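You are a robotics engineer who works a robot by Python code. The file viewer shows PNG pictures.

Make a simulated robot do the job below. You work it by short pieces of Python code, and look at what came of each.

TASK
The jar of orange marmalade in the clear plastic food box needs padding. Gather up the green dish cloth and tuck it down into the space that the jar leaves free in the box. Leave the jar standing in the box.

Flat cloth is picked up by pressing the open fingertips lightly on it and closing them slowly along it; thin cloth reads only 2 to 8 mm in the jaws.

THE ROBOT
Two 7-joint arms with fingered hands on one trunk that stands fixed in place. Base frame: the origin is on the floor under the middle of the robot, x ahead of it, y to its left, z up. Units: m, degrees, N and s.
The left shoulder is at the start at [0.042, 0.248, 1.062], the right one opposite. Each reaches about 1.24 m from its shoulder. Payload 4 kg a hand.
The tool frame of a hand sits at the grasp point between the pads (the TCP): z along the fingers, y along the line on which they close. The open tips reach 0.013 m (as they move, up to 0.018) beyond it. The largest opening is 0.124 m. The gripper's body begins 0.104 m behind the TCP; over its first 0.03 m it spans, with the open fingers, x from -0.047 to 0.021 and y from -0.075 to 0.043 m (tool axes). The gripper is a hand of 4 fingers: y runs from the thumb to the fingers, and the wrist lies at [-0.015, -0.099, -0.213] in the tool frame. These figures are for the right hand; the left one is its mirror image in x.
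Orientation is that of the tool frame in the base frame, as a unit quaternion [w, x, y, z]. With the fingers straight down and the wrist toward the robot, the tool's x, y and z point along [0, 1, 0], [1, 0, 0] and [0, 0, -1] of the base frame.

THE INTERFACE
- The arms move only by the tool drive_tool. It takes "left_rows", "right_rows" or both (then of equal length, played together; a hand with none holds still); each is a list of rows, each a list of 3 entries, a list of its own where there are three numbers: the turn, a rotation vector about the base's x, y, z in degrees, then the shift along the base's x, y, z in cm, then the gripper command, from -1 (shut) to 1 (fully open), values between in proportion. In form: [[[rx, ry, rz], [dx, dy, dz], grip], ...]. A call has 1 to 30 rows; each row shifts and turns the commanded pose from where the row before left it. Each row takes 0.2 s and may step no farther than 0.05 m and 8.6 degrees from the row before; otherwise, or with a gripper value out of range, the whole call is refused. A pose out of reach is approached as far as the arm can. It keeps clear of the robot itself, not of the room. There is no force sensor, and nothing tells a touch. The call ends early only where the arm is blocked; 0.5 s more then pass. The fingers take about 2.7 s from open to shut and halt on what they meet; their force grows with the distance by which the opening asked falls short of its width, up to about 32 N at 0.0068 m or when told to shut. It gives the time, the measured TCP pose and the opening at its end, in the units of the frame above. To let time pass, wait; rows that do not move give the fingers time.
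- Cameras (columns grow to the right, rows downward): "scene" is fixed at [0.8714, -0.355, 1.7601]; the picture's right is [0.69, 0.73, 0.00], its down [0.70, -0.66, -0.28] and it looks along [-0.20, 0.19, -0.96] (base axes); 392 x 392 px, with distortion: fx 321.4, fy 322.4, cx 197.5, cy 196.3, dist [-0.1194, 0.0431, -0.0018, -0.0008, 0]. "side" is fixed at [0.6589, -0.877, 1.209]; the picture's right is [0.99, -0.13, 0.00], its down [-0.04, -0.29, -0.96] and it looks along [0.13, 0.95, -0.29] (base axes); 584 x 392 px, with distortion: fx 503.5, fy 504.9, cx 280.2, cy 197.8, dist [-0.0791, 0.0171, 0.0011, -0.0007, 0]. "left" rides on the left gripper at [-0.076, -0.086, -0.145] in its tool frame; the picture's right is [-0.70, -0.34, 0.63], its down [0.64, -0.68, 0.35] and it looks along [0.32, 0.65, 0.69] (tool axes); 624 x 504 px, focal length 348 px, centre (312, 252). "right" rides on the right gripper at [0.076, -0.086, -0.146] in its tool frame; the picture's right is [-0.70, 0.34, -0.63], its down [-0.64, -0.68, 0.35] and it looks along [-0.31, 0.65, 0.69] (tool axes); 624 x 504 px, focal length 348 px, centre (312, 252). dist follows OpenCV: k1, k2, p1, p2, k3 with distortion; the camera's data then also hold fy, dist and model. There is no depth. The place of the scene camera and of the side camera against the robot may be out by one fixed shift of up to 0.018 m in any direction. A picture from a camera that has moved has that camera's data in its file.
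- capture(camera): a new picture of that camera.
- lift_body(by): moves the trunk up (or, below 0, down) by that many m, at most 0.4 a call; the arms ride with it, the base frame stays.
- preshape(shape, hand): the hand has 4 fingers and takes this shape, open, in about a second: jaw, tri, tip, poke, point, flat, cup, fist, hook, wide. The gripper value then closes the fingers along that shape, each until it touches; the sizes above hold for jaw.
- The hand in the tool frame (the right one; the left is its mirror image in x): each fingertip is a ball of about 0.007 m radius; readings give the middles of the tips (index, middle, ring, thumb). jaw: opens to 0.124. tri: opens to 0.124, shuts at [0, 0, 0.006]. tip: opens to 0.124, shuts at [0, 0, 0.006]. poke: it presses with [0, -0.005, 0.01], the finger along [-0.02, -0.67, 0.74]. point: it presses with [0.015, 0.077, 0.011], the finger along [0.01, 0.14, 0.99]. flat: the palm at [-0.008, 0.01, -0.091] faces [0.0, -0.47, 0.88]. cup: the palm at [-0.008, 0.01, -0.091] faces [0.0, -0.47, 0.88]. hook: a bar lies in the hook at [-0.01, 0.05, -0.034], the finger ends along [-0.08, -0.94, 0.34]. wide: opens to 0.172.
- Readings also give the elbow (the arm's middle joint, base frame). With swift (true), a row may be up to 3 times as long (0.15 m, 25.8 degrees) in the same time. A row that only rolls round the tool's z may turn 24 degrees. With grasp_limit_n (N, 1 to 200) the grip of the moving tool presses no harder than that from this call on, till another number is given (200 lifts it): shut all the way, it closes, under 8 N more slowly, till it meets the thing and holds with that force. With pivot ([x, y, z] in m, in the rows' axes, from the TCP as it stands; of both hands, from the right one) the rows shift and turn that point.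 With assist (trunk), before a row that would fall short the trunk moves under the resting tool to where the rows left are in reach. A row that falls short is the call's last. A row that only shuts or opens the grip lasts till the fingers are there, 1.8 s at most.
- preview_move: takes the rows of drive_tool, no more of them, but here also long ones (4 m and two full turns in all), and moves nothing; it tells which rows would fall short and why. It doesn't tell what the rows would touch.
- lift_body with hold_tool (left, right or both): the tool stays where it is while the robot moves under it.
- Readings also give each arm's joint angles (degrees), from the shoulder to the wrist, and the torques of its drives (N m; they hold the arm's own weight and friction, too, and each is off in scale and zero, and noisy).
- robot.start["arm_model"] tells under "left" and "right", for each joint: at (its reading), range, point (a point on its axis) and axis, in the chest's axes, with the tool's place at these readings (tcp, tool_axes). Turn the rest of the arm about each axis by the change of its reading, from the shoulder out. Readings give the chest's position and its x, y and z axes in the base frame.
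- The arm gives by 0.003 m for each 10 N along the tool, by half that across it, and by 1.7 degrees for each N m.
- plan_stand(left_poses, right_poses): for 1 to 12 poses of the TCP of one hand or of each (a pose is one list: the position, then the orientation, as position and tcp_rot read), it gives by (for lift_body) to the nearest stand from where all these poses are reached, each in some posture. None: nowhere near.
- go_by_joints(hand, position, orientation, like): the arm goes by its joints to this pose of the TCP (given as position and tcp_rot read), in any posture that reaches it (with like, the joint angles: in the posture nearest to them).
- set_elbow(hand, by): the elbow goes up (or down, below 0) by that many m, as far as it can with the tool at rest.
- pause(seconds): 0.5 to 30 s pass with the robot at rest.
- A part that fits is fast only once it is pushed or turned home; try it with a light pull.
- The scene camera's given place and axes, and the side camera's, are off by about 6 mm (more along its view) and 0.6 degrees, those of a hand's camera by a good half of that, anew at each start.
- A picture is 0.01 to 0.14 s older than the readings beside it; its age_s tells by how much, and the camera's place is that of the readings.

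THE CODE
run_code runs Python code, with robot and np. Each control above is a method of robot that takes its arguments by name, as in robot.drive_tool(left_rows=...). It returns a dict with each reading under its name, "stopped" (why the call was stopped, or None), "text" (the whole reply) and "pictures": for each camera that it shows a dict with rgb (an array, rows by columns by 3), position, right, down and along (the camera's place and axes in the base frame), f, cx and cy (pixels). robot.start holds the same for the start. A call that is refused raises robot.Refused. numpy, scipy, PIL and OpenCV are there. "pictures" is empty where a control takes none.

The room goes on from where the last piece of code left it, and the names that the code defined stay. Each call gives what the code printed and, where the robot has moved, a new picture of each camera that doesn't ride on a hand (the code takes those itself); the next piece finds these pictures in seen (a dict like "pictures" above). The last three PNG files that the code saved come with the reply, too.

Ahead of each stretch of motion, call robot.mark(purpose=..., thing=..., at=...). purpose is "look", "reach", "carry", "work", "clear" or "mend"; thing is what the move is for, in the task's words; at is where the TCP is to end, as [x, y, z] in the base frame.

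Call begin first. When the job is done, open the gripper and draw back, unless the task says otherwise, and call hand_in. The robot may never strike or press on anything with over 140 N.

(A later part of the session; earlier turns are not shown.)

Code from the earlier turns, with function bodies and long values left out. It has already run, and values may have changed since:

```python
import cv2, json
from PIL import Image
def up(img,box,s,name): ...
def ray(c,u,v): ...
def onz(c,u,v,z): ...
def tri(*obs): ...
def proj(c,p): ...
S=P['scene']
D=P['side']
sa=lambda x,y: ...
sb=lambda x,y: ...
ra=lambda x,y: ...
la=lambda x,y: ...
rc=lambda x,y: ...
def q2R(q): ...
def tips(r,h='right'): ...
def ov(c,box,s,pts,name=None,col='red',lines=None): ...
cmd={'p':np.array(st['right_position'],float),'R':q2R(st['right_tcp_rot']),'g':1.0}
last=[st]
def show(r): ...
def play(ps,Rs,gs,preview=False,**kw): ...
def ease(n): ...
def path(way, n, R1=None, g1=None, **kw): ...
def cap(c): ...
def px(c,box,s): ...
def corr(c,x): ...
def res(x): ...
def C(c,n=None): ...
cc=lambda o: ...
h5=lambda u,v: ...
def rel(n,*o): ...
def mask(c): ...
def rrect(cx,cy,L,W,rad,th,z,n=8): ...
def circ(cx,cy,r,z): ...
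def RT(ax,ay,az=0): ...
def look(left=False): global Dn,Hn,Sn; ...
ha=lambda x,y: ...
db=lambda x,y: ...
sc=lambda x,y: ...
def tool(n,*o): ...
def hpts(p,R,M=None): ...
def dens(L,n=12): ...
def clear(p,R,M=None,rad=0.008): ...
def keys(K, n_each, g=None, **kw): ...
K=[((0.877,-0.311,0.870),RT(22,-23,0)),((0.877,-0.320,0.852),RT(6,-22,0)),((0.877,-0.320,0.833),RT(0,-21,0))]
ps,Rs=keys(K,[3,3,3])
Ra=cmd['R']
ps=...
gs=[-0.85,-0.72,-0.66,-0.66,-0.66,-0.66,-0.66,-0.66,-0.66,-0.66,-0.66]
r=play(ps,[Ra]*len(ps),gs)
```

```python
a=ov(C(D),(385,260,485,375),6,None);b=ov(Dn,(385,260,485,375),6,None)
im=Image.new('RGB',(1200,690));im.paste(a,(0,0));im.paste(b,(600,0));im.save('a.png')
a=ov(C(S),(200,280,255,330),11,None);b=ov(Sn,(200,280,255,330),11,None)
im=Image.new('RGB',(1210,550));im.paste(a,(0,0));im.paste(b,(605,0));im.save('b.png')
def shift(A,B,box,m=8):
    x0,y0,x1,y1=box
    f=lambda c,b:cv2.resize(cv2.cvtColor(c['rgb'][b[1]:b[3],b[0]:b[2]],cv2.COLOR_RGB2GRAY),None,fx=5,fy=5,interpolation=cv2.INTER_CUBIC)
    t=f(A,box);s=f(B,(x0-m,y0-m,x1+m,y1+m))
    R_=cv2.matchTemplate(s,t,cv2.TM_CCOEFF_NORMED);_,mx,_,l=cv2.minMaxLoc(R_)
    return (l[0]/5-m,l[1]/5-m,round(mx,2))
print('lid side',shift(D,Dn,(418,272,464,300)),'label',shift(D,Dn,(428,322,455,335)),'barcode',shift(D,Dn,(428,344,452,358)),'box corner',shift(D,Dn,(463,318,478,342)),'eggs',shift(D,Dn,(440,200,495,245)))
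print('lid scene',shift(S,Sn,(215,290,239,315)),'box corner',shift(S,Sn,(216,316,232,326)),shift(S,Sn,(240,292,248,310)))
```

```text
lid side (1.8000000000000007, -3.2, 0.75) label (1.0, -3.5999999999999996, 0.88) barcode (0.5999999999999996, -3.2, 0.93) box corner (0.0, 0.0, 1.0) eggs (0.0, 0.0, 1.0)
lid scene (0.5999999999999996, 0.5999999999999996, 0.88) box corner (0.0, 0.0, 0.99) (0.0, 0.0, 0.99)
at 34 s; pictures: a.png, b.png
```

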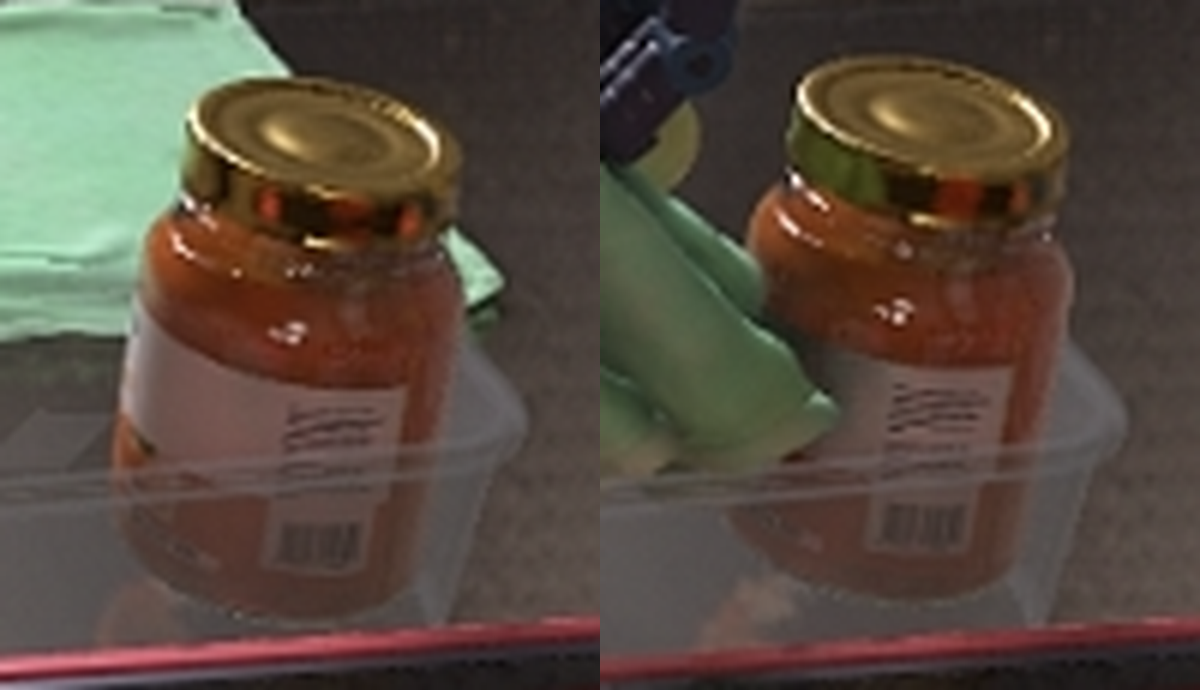

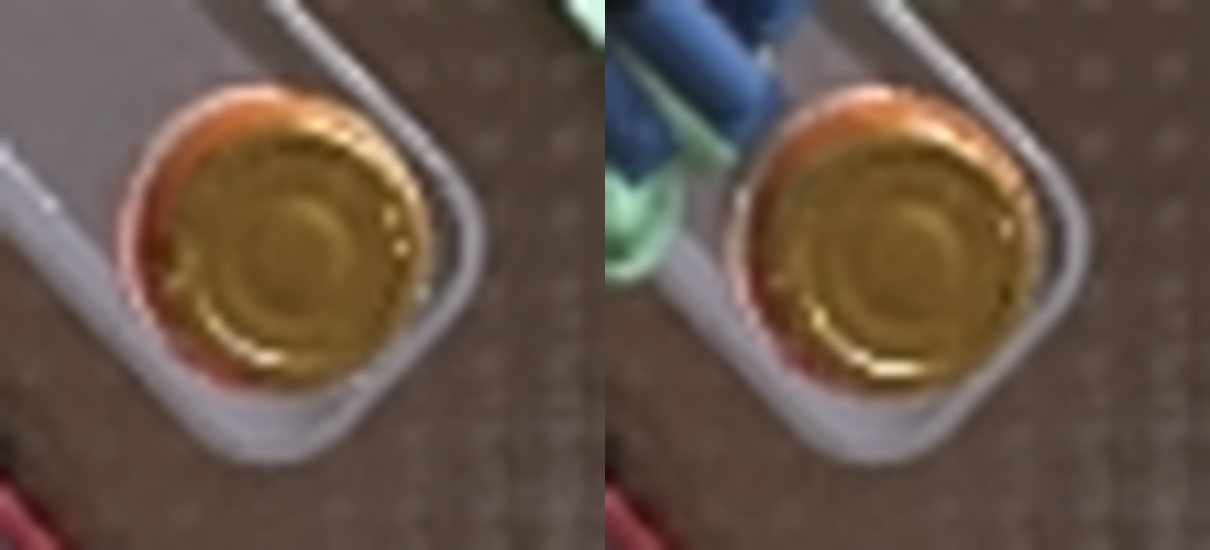

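```python
p5=np.array(last[0]['right_position'])
rel('lead far pleat end',sc(330,640),db(570,692))
rel('lead near pleat end',sc(222,480),db(330,790))
rel('trail near corner',ha(300,685),db(75,550))
rel('tag end',ha(245,765),db(78,705))
rel('trail far pleat',sc(595,415),ha(410,277))
rel('trail far pleat',sc(585,425),db(455,465))
rel('trail near pleat',sc(360,208),ha(247,540))
ov(Hn,(90,200,380,504),3,None,'a.png')
```

```text
lead far pleat end [ 0.9198 -0.3706  0.8797] rel [ 0.0529 -0.0551 -0.0516] [0.0002, 0.0002]
lead near pleat end [ 0.8593 -0.3621  0.8521] rel [-0.0076 -0.0466 -0.0792] [0.0025, 0.0025]
trail near corner [ 0.8126 -0.2858  0.882 ] rel [-0.0543  0.0297 -0.0493] [0.0005, 0.0005]
tag end [ 0.8128 -0.2957  0.8397] rel [-0.0541  0.0198 -0.0916] [0.0006, 0.0006]
trail far pleat [ 0.9282 -0.2558  0.8961] rel [ 0.0613  0.0597 -0.0352] [0.0019, 0.0019]
trail far pleat [ 0.9288 -0.2617  0.8878] rel [ 0.0619  0.0538 -0.0435] [0.0005, 0.0005]
trail near pleat [ 0.826  -0.2625  0.8917] rel [-0.0409  0.053  -0.0396] [0.0038, 0.0038]
at 34 s; pictures: a.png
```

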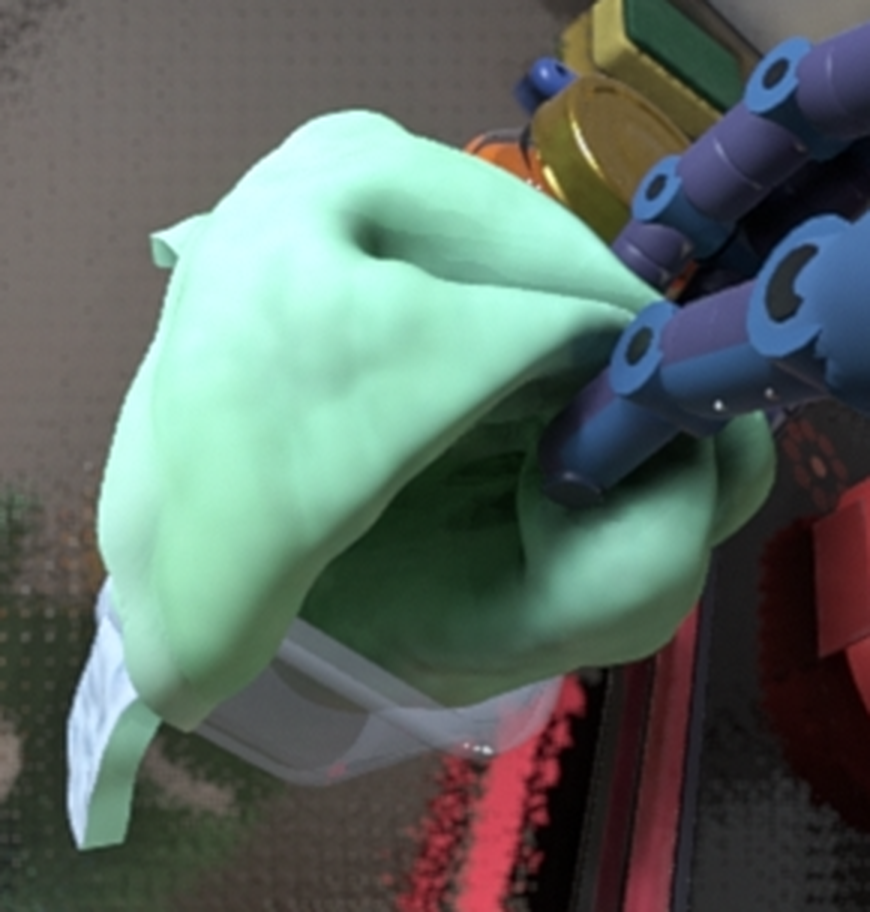

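```python
Rn=q2R(last[0]['right_tcp_rot'])
W2=np.array([[0.0529,-0.0551,-0.0516],[-0.0076,-0.0466,-0.0792],[-0.0543,0.0297,-0.0493],[-0.0541,0.0198,-0.0916],[0.0613,0.0597,-0.0352]])
JAR=np.array([0.960,-0.319])
K=[((0.868,-0.300,0.930),RT(18,-19,-6)),((0.870,-0.292,0.912),RT(30,-18,-8)),((0.875,-0.300,0.888),RT(28,-19,-6))]
ps,Rs=keys(K,[4,3,4])
for p,R in zip(ps,Rs): print(p,clear(p,R),(p+(R*Rn.inv()).apply(W2))[[0,1]].round(3).tolist())
robot.mark(purpose='mend',thing='green dish cloth',at=[0.875,-0.300,0.888])
ps=[cmd['p'].copy()]+ps;Rs=[cmd['R']]+Rs
r=play(ps,Rs,[-1]*len(ps))
look()
```

```text
[ 0.868  -0.3135  0.9285] (np.float64(0.0423), np.float64(0.0505)) [[0.921, -0.364, 0.873], [0.861, -0.354, 0.846]]
[ 0.868 -0.309  0.929] (np.float64(0.0418), np.float64(0.0511)) [[0.921, -0.356, 0.87], [0.86, -0.344, 0.844]]
[ 0.868  -0.3045  0.9295] (np.float64(0.0415), np.float64(0.0518)) [[0.921, -0.347, 0.867], [0.86, -0.333, 0.842]]
[ 0.868 -0.3    0.93 ] (np.float64(0.0413), np.float64(0.0525)) [[0.92, -0.337, 0.864], [0.859, -0.322, 0.841]]
[ 0.8687 -0.2973  0.924 ] (np.float64(0.0374), np.float64(0.0465)) [[0.922, -0.33, 0.856], [0.86, -0.313, 0.834]]
[ 0.8693 -0.2947  0.918 ] (np.float64(0.0341), np.float64(0.0404)) [[0.923, -0.322, 0.848], [0.861, -0.305, 0.827]]
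[ 0.87  -0.292  0.912] (np.float64(0.0305), np.float64(0.0343)) [[0.924, -0.314, 0.84], [0.862, -0.296, 0.82]]
[ 0.8712 -0.294   0.906 ] (np.float64(0.0269), np.float64(0.0288)) [[0.925, -0.316, 0.835], [0.864, -0.299, 0.814]]
[ 0.8725 -0.296   0.9   ] (np.float64(0.0233), np.float64(0.0235)) [[0.927, -0.318, 0.829], [0.866, -0.302, 0.808]]
[ 0.8738 -0.298   0.894 ] (np.float64(0.02), np.float64(0.0188)) [[0.929, -0.321, 0.824], [0.867, -0.304, 0.802]]
[ 0.875 -0.3    0.888] (np.float64(0.0172), np.float64(0.0148)) [[0.93, -0.323, 0.818], [0.869, -0.307, 0.796]]
t 37.8 stop None pos [0.874, -0.2992, 0.8891] rot [-0.042, 0.684, 0.671, 0.283] w 0.0087
 err [-0.001   0.0008  0.0011] rot err [-0.0368  0.2     0.1632]
 q [53.5, 44.9, -27.6, 103.2, 47.7, -59.3, 44.6] tau [35.26, 16.39, 15.79, 7.4, -0.3, 1.19, 0.0] elbow [0.3333, -0.6012, 0.8147]
 tips [[0.888, -0.2905, 0.8942], [0.8901, -0.3076, 0.8853], [0.8841, -0.3234, 0.8808], [0.8729, -0.2967, 0.8814]]
at 38 s; pictures: scene, side, a.png, b.png, c.png
```

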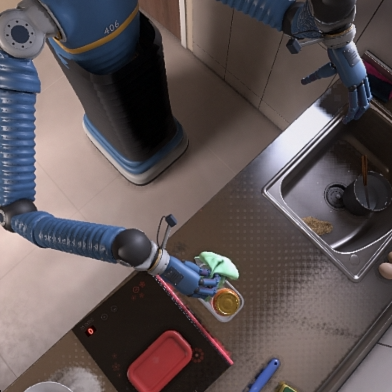

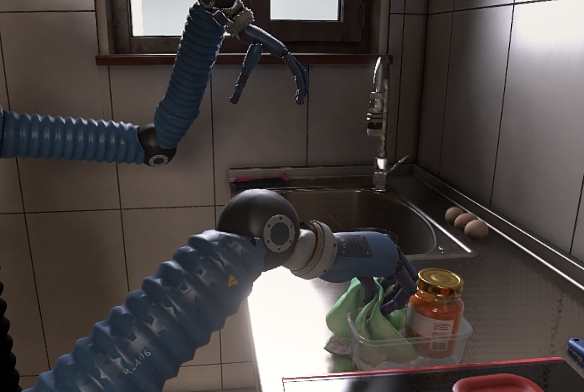

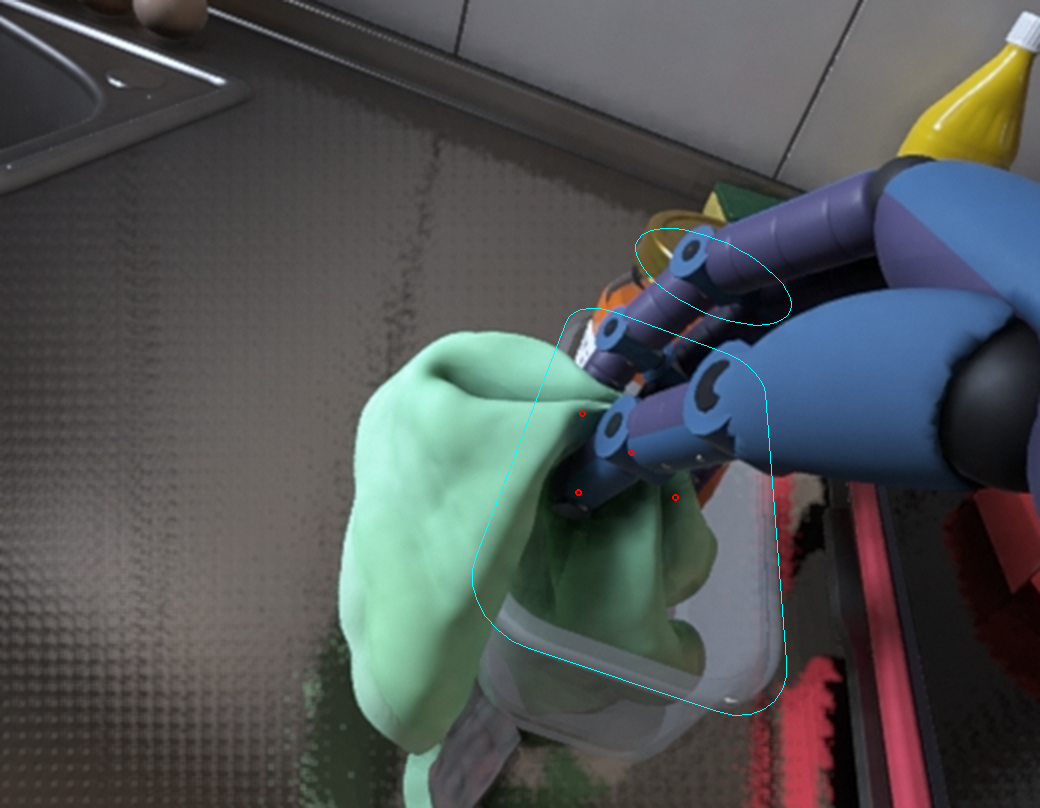

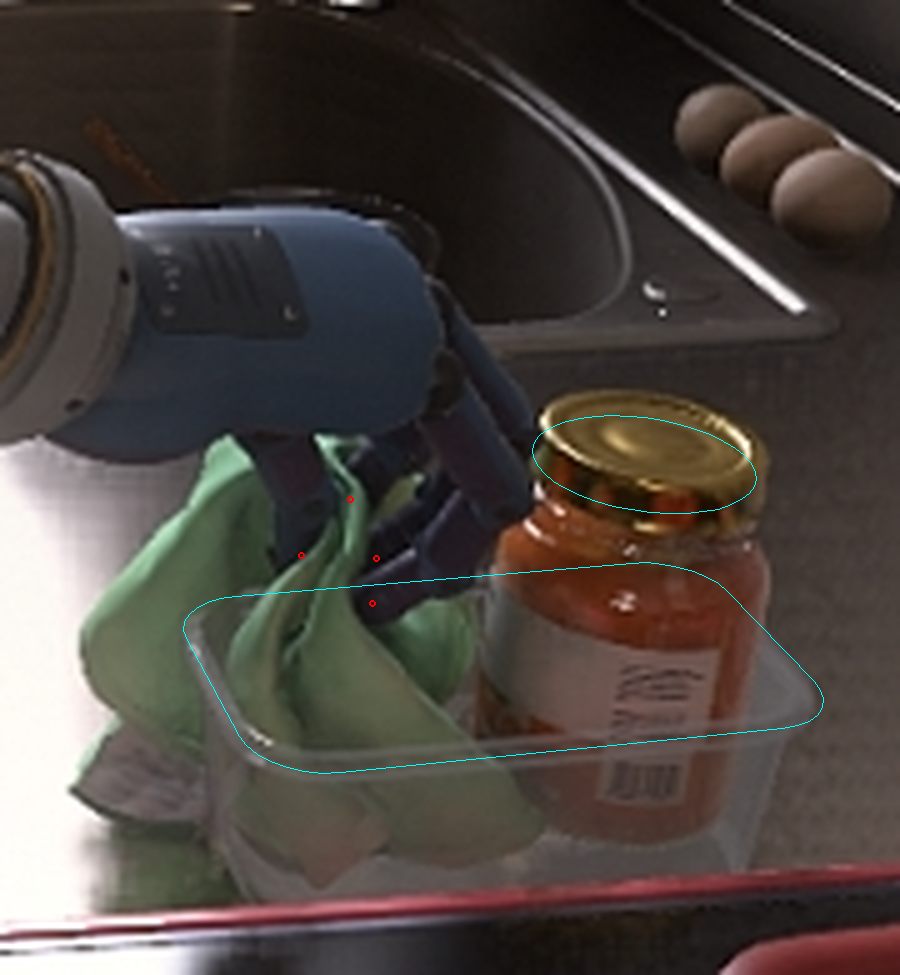

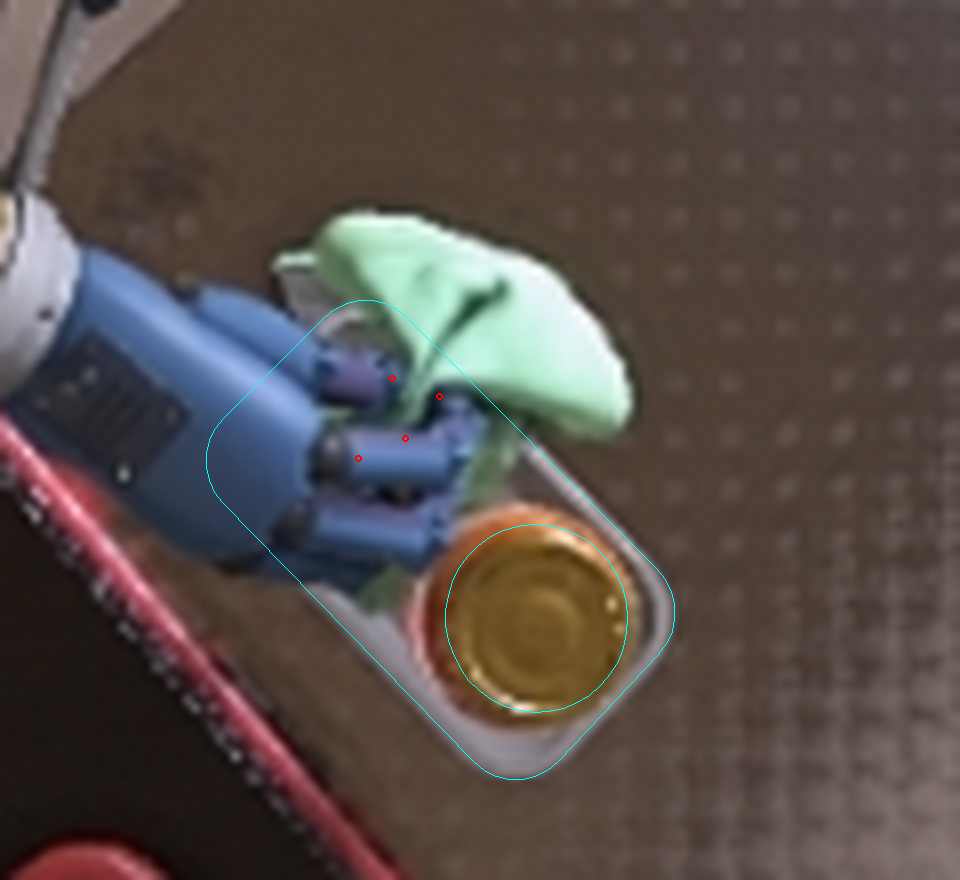

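```python
print('barcode',shift(D,Dn,(428,344,452,358)))
HM={'idx':[(0.008,0.012,0.005),(0.009,0.03,-0.008),(0.010,0.044,-0.036),(0.008,0.037,-0.09)],
    'mid':[(-0.009,0.012,0.005),(-0.01,0.031,-0.006),(-0.01,0.052,-0.034),(-0.011,0.04,-0.09)],
    'ring':[(-0.026,0.007,0.0),(-0.026,0.024,-0.01),(-0.028,0.045,-0.036),(-0.032,0.035,-0.088)],
    'th':[(0,-0.01,0.007),(0,-0.002,-0.016),(0,-0.006,-0.053),(0,-0.024,-0.11)]}
K=[((0.876,-0.330,0.887),RT(20,-19,-8)),((0.884,-0.355,0.888),RT(10,-19,-12)),((0.896,-0.372,0.890),RT(2,-19,-15))]
ps,Rs=keys(K,[3,3,3])
print([tuple(map(float,clear(p,R))) for p,R in zip(ps,Rs)])
robot.mark(purpose='work',thing='green dish cloth',at=[0.896,-0.372,0.890])
r=play(ps,Rs,[-1]*len(ps))
look();print('barcode',shift(D,Dn,(428,344,452,358),10))
```

```text
barcode (0.8000000000000007, -4.4, 0.91)
[(0.0152, 0.0213), (0.0179, 0.0183), (0.0208, 0.0141), (0.02, 0.0146), (0.0205, 0.0175), (0.0218, 0.013), (0.0217, 0.0117), (0.0224, 0.0115), (0.0238, 0.0135)]
t 40.1 stop None pos [0.8963, -0.3707, 0.8924] rot [0.121, 0.781, 0.602, 0.114] w 0.0047
 err [0.0003 0.0013 0.0024] rot err [-0.0444 -0.0313 -0.0907]
 q [62.2, 44.0, -36.6, 101.3, 24.9, -79.2, 47.5] tau [36.43, 12.83, 15.14, 5.51, -0.94, 0.7, -0.11] elbow [0.3735, -0.5932, 0.8526]
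 tips [[0.9118, -0.3638, 0.8935], [0.9109, -0.3825, 0.8928], [0.8985, -0.3982, 0.8936], [0.8949, -0.3712, 0.8843]]
barcode (1.0, -5.2, 0.88)
at 40 s; pictures: scene, side, a.png, b.png, c.png
```

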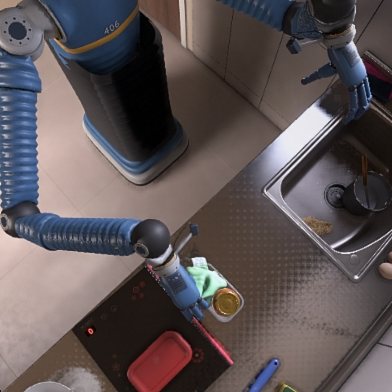

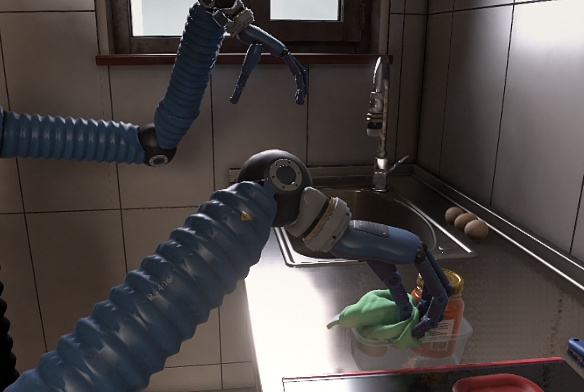

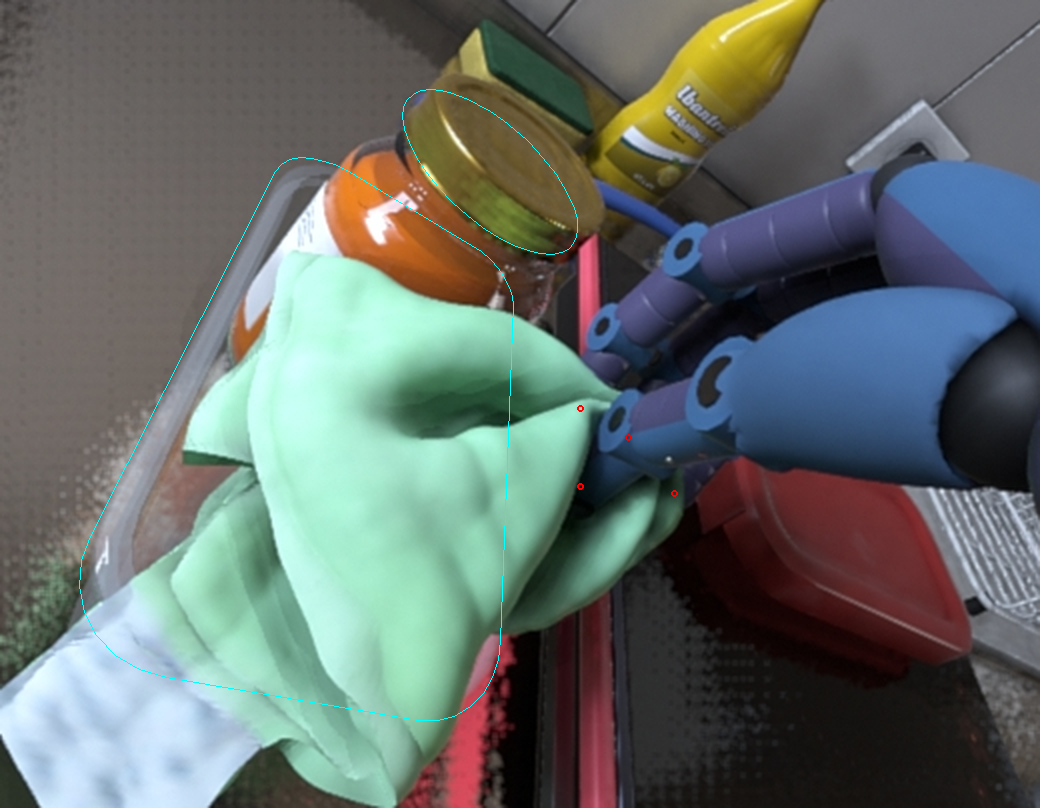

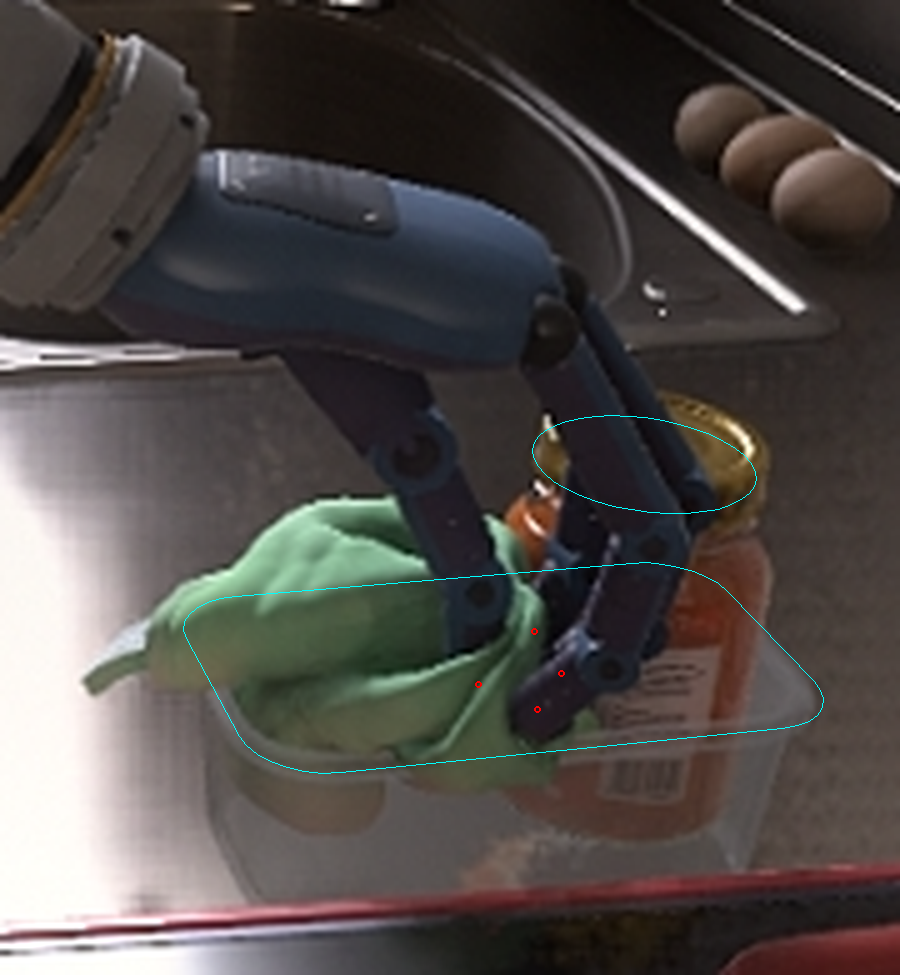

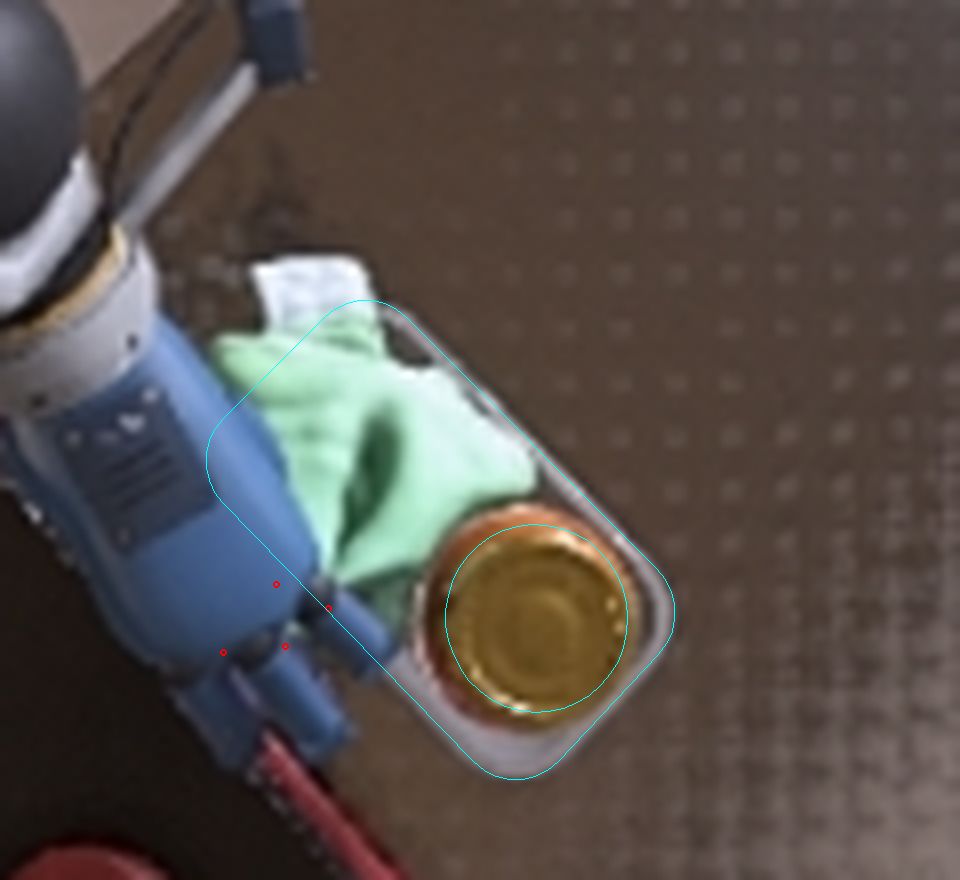

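```python
K=[((0.888,-0.368,0.884),RT(-20,-19,-12)),((0.880,-0.350,0.873),RT(-28,-20,-6)),((0.877,-0.333,0.858),RT(-20,-21,-2)),((0.877,-0.323,0.843),RT(-8,-21,0))]
ps,Rs=keys(K,[3,2,2,3])
print([tuple(map(float,clear(p,R))) for p,R in zip(ps,Rs)])
r=play(ps,Rs,[-1]*len(ps),preview=True)
if 'every row' in r['text']:
    robot.mark(purpose='work',thing='green dish cloth',at=[0.877,-0.323,0.843])
    r=play(ps,Rs,[-1]*len(ps))
    look();print('barcode',shift(D,Dn,(428,344,452,358),12))
```

```text
[(0.0225, 0.0112), (0.0193, 0.0094), (0.0155, 0.0081), (0.0094, 0.0015), (0.0082, 0.0016), (0.0087, 0.0052), (0.01, 0.0031), (0.0097, -0.0004), (0.0073, 0.0005), (0.0055, 0.0039)]
every row is in reach
right fingertips at the last pose, as now bent (base frame): [[0.89, -0.312, 0.845], [0.892, -0.331, 0.847], [0.883, -0.348, 0.851], [0.875, -0.324, 0.837]]
t 42.7 stop None pos [0.8741, -0.3213, 0.846] rot [0.179, 0.702, 0.685, 0.077] w 0.0034
 err [-0.0029  0.0017  0.003 ] rot err [-0.4116  0.0952 -0.0022]
 q [61.0, 45.6, -43.7, 105.9, 22.9, -73.7, 41.5] tau [34.47, 10.65, 15.31, 6.1, -0.43, 0.67, 0.08] elbow [0.3599, -0.6039, 0.8481]
 tips [[0.8882, -0.3113, 0.8444], [0.8907, -0.3303, 0.8479], [0.8805, -0.347, 0.8514], [0.8725, -0.324, 0.8395]]
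barcode (-1.8000000000000007, -5.4, 0.9)
at 43 s; pictures: scene, side, a.png, b.png, c.png
```

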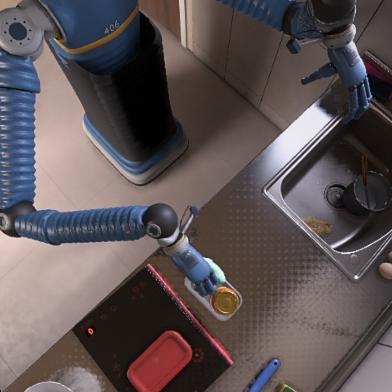

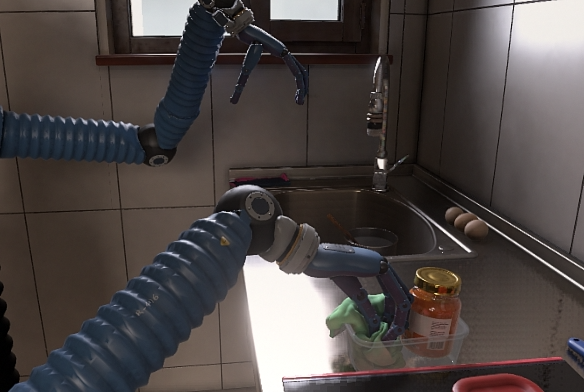

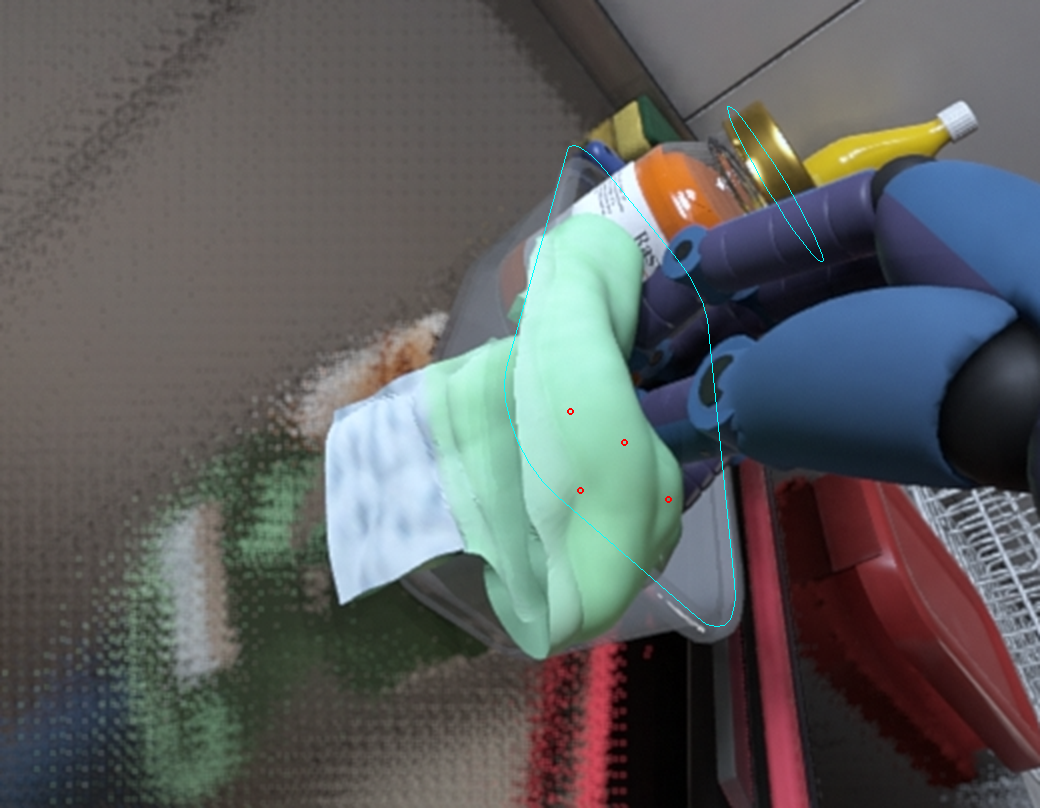

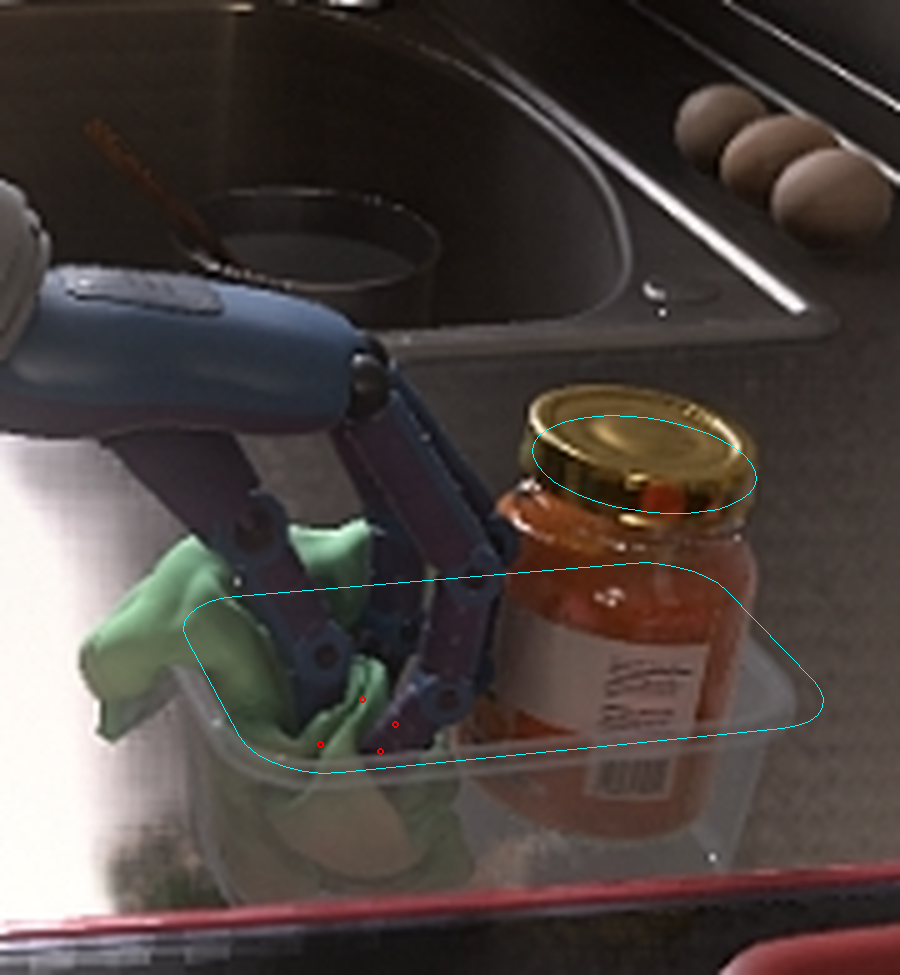

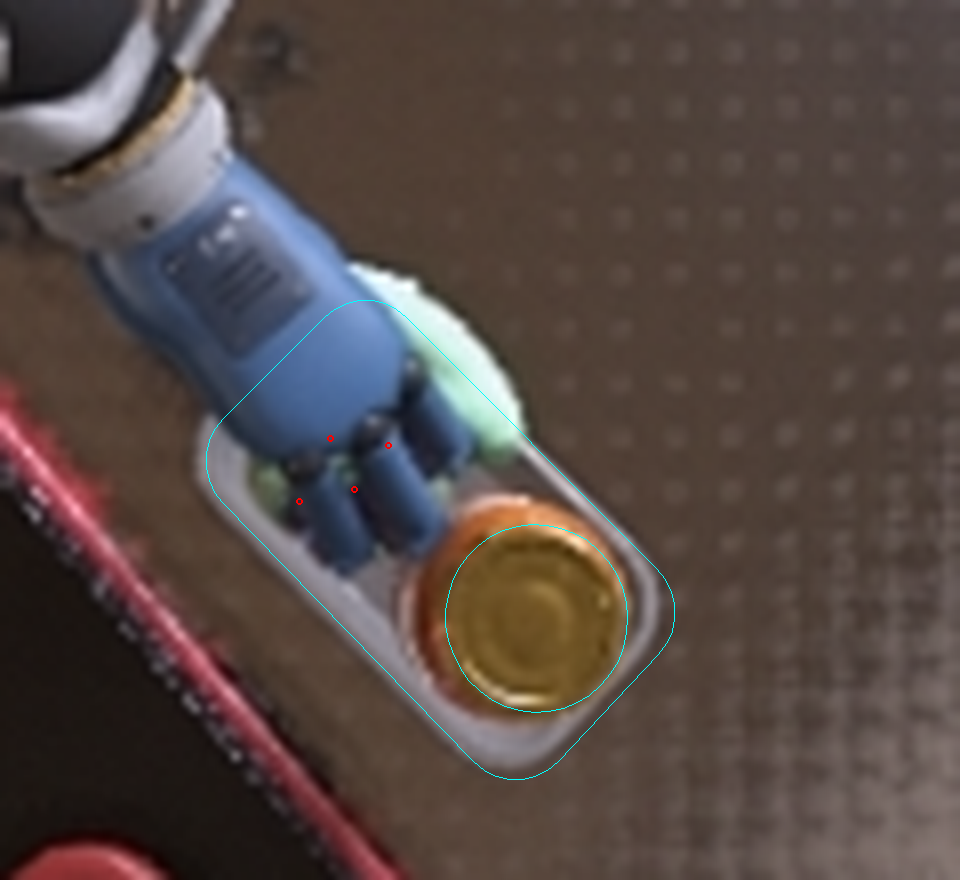

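```python
robot.mark(purpose='clear',thing='green dish cloth',at=[0.858,-0.322,0.925])
K=[((0.871,-0.323,0.847),RT(-3,-22,0)),((0.870,-0.323,0.851),RT(0,-22,0)),((0.869,-0.323,0.862),RT(0,-22,0))]
ps,Rs=keys(K,[3,3,3])
gs=[-0.85,-0.7,-0.56,-0.44,-0.34,-0.27,-0.22,-0.2,-0.2]
r=play(ps,Rs,gs)
print(r['right_fingertips'])
look();print('barcode',shift(D,Dn,(428,344,452,358),12))
```

```text
t 45.4 stop None pos [0.8674, -0.3226, 0.8657] rot [0.137, 0.696, 0.691, 0.14] w 0.0479
 err [-0.0016  0.0004  0.0037] rot err [ 0.3159 -0.5881 -0.3513]
 q [58.9, 47.5, -39.4, 107.2, 29.0, -68.3, 42.8] tau [32.51, 12.71, 14.44, 5.67, 0.34, 0.25, -0.1] elbow [0.3416, -0.6156, 0.8477]
 tips [[0.8993, -0.3152, 0.8733], [0.8955, -0.3327, 0.8741], [0.8966, -0.3486, 0.8771], [0.8464, -0.3221, 0.8484]]
[[0.0076, 0.0323, 0.0053], [-0.0099, 0.0293, 0.003], [-0.0258, 0.0316, 0.0006], [0.0003, -0.026, 0.0079]]
barcode (-9.4, -10.0, 0.84)
at 46 s; pictures: scene, side, a.png, b.png, c.png
```

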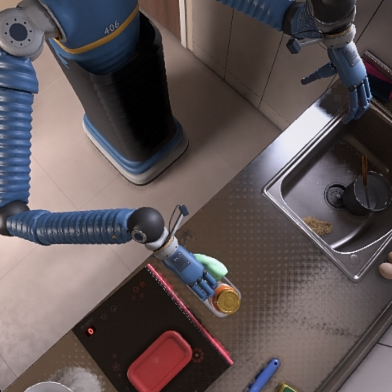

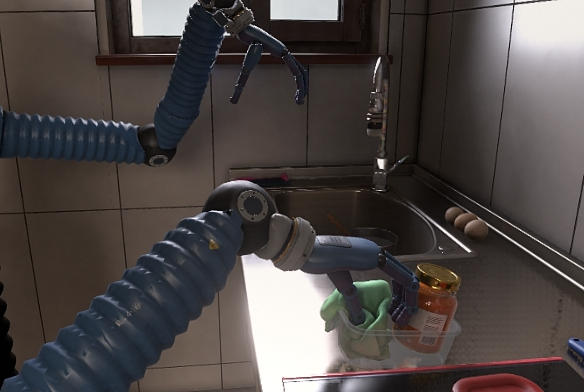

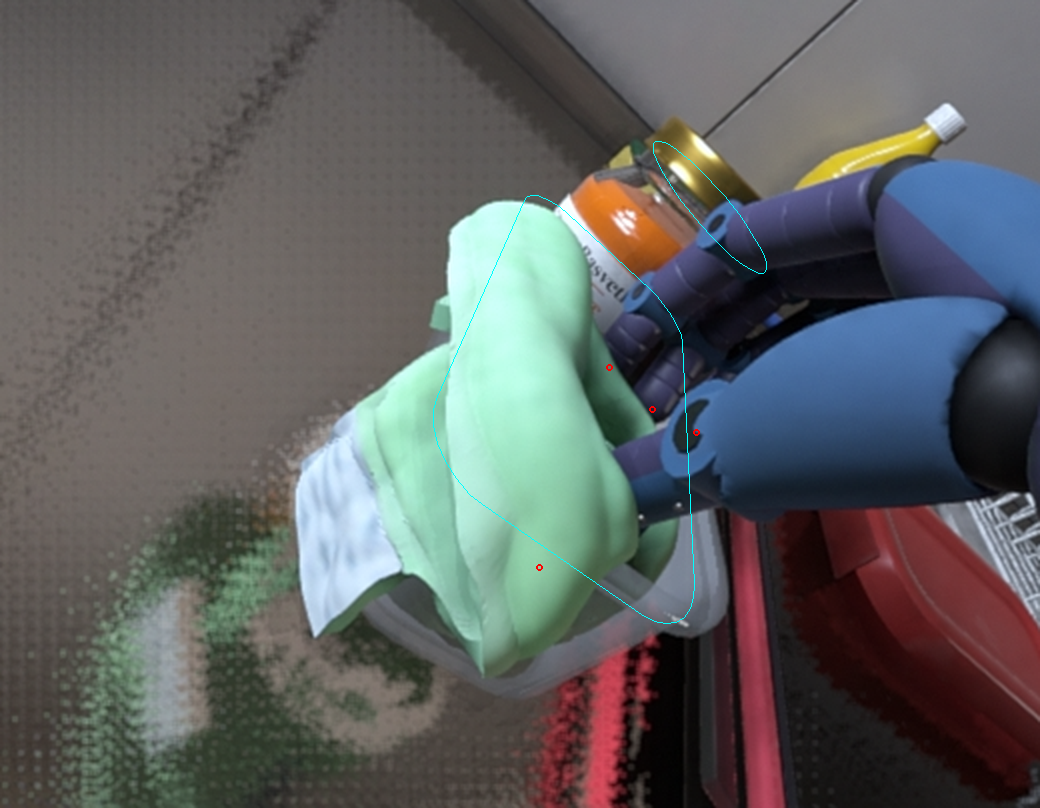

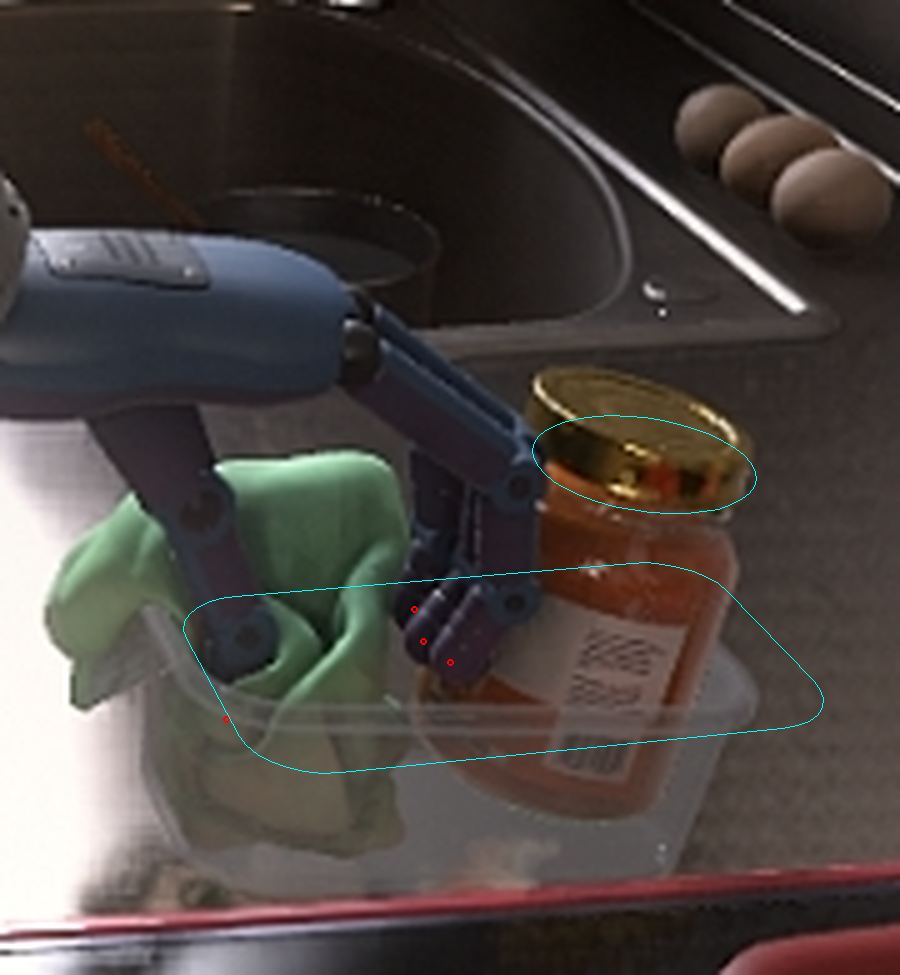

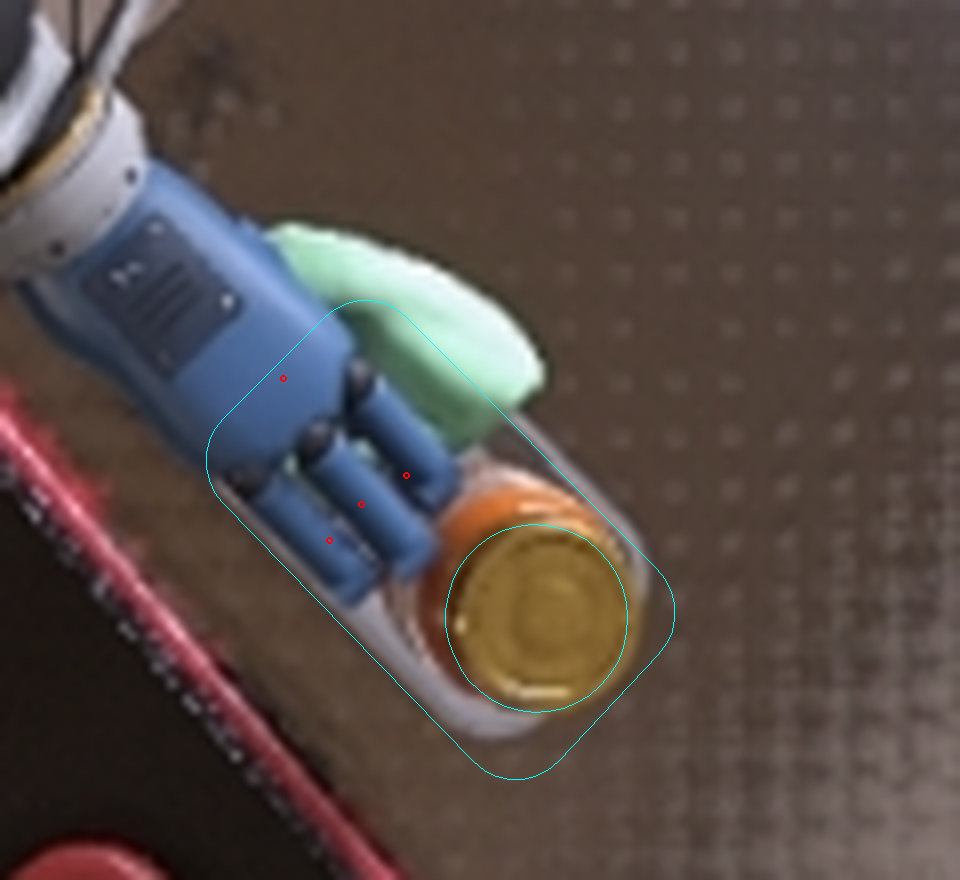

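```python
robot.mark(purpose='mend',thing='clear plastic food box',at=[0.863,-0.322,0.857])
Ra=cmd['R']
ps=[[0.867,-0.323,0.859],[0.865,-0.322,0.856],[0.864,-0.322,0.855],[0.863,-0.322,0.855]]
gs=[-0.32,-0.43,-0.51,-0.56]
r=play(ps,[Ra]*4,gs)
print(r['right_fingertips'])
look();print('barcode',shift(D,Dn,(428,344,452,358),20))
```

```text
t 47.2 stop None pos [0.8628, -0.3202, 0.8569] rot [0.133, 0.695, 0.694, 0.134] w 0.0146
 err [-0.0002  0.0018  0.0019] rot err [ 0.095   0.2381 -0.0641]
 q [58.8, 48.1, -40.3, 107.6, 29.5, -68.3, 43.3] tau [35.17, 13.53, 16.55, 5.92, -0.49, 0.72, 0.08] elbow [0.3385, -0.6165, 0.8504]
 tips [[0.879, -0.312, 0.8591], [0.8799, -0.3291, 0.8592], [0.8756, -0.3458, 0.8612], [0.8546, -0.3203, 0.8458]]
[[0.0082, 0.0158, 0.004], [-0.0089, 0.0167, 0.0042], [-0.0256, 0.0135, 0.0007], [-0.0001, -0.0117, 0.0073]]
barcode (-10.2, -9.0, 0.83)
at 47 s; pictures: scene, side, a.png, b.png, c.png
```

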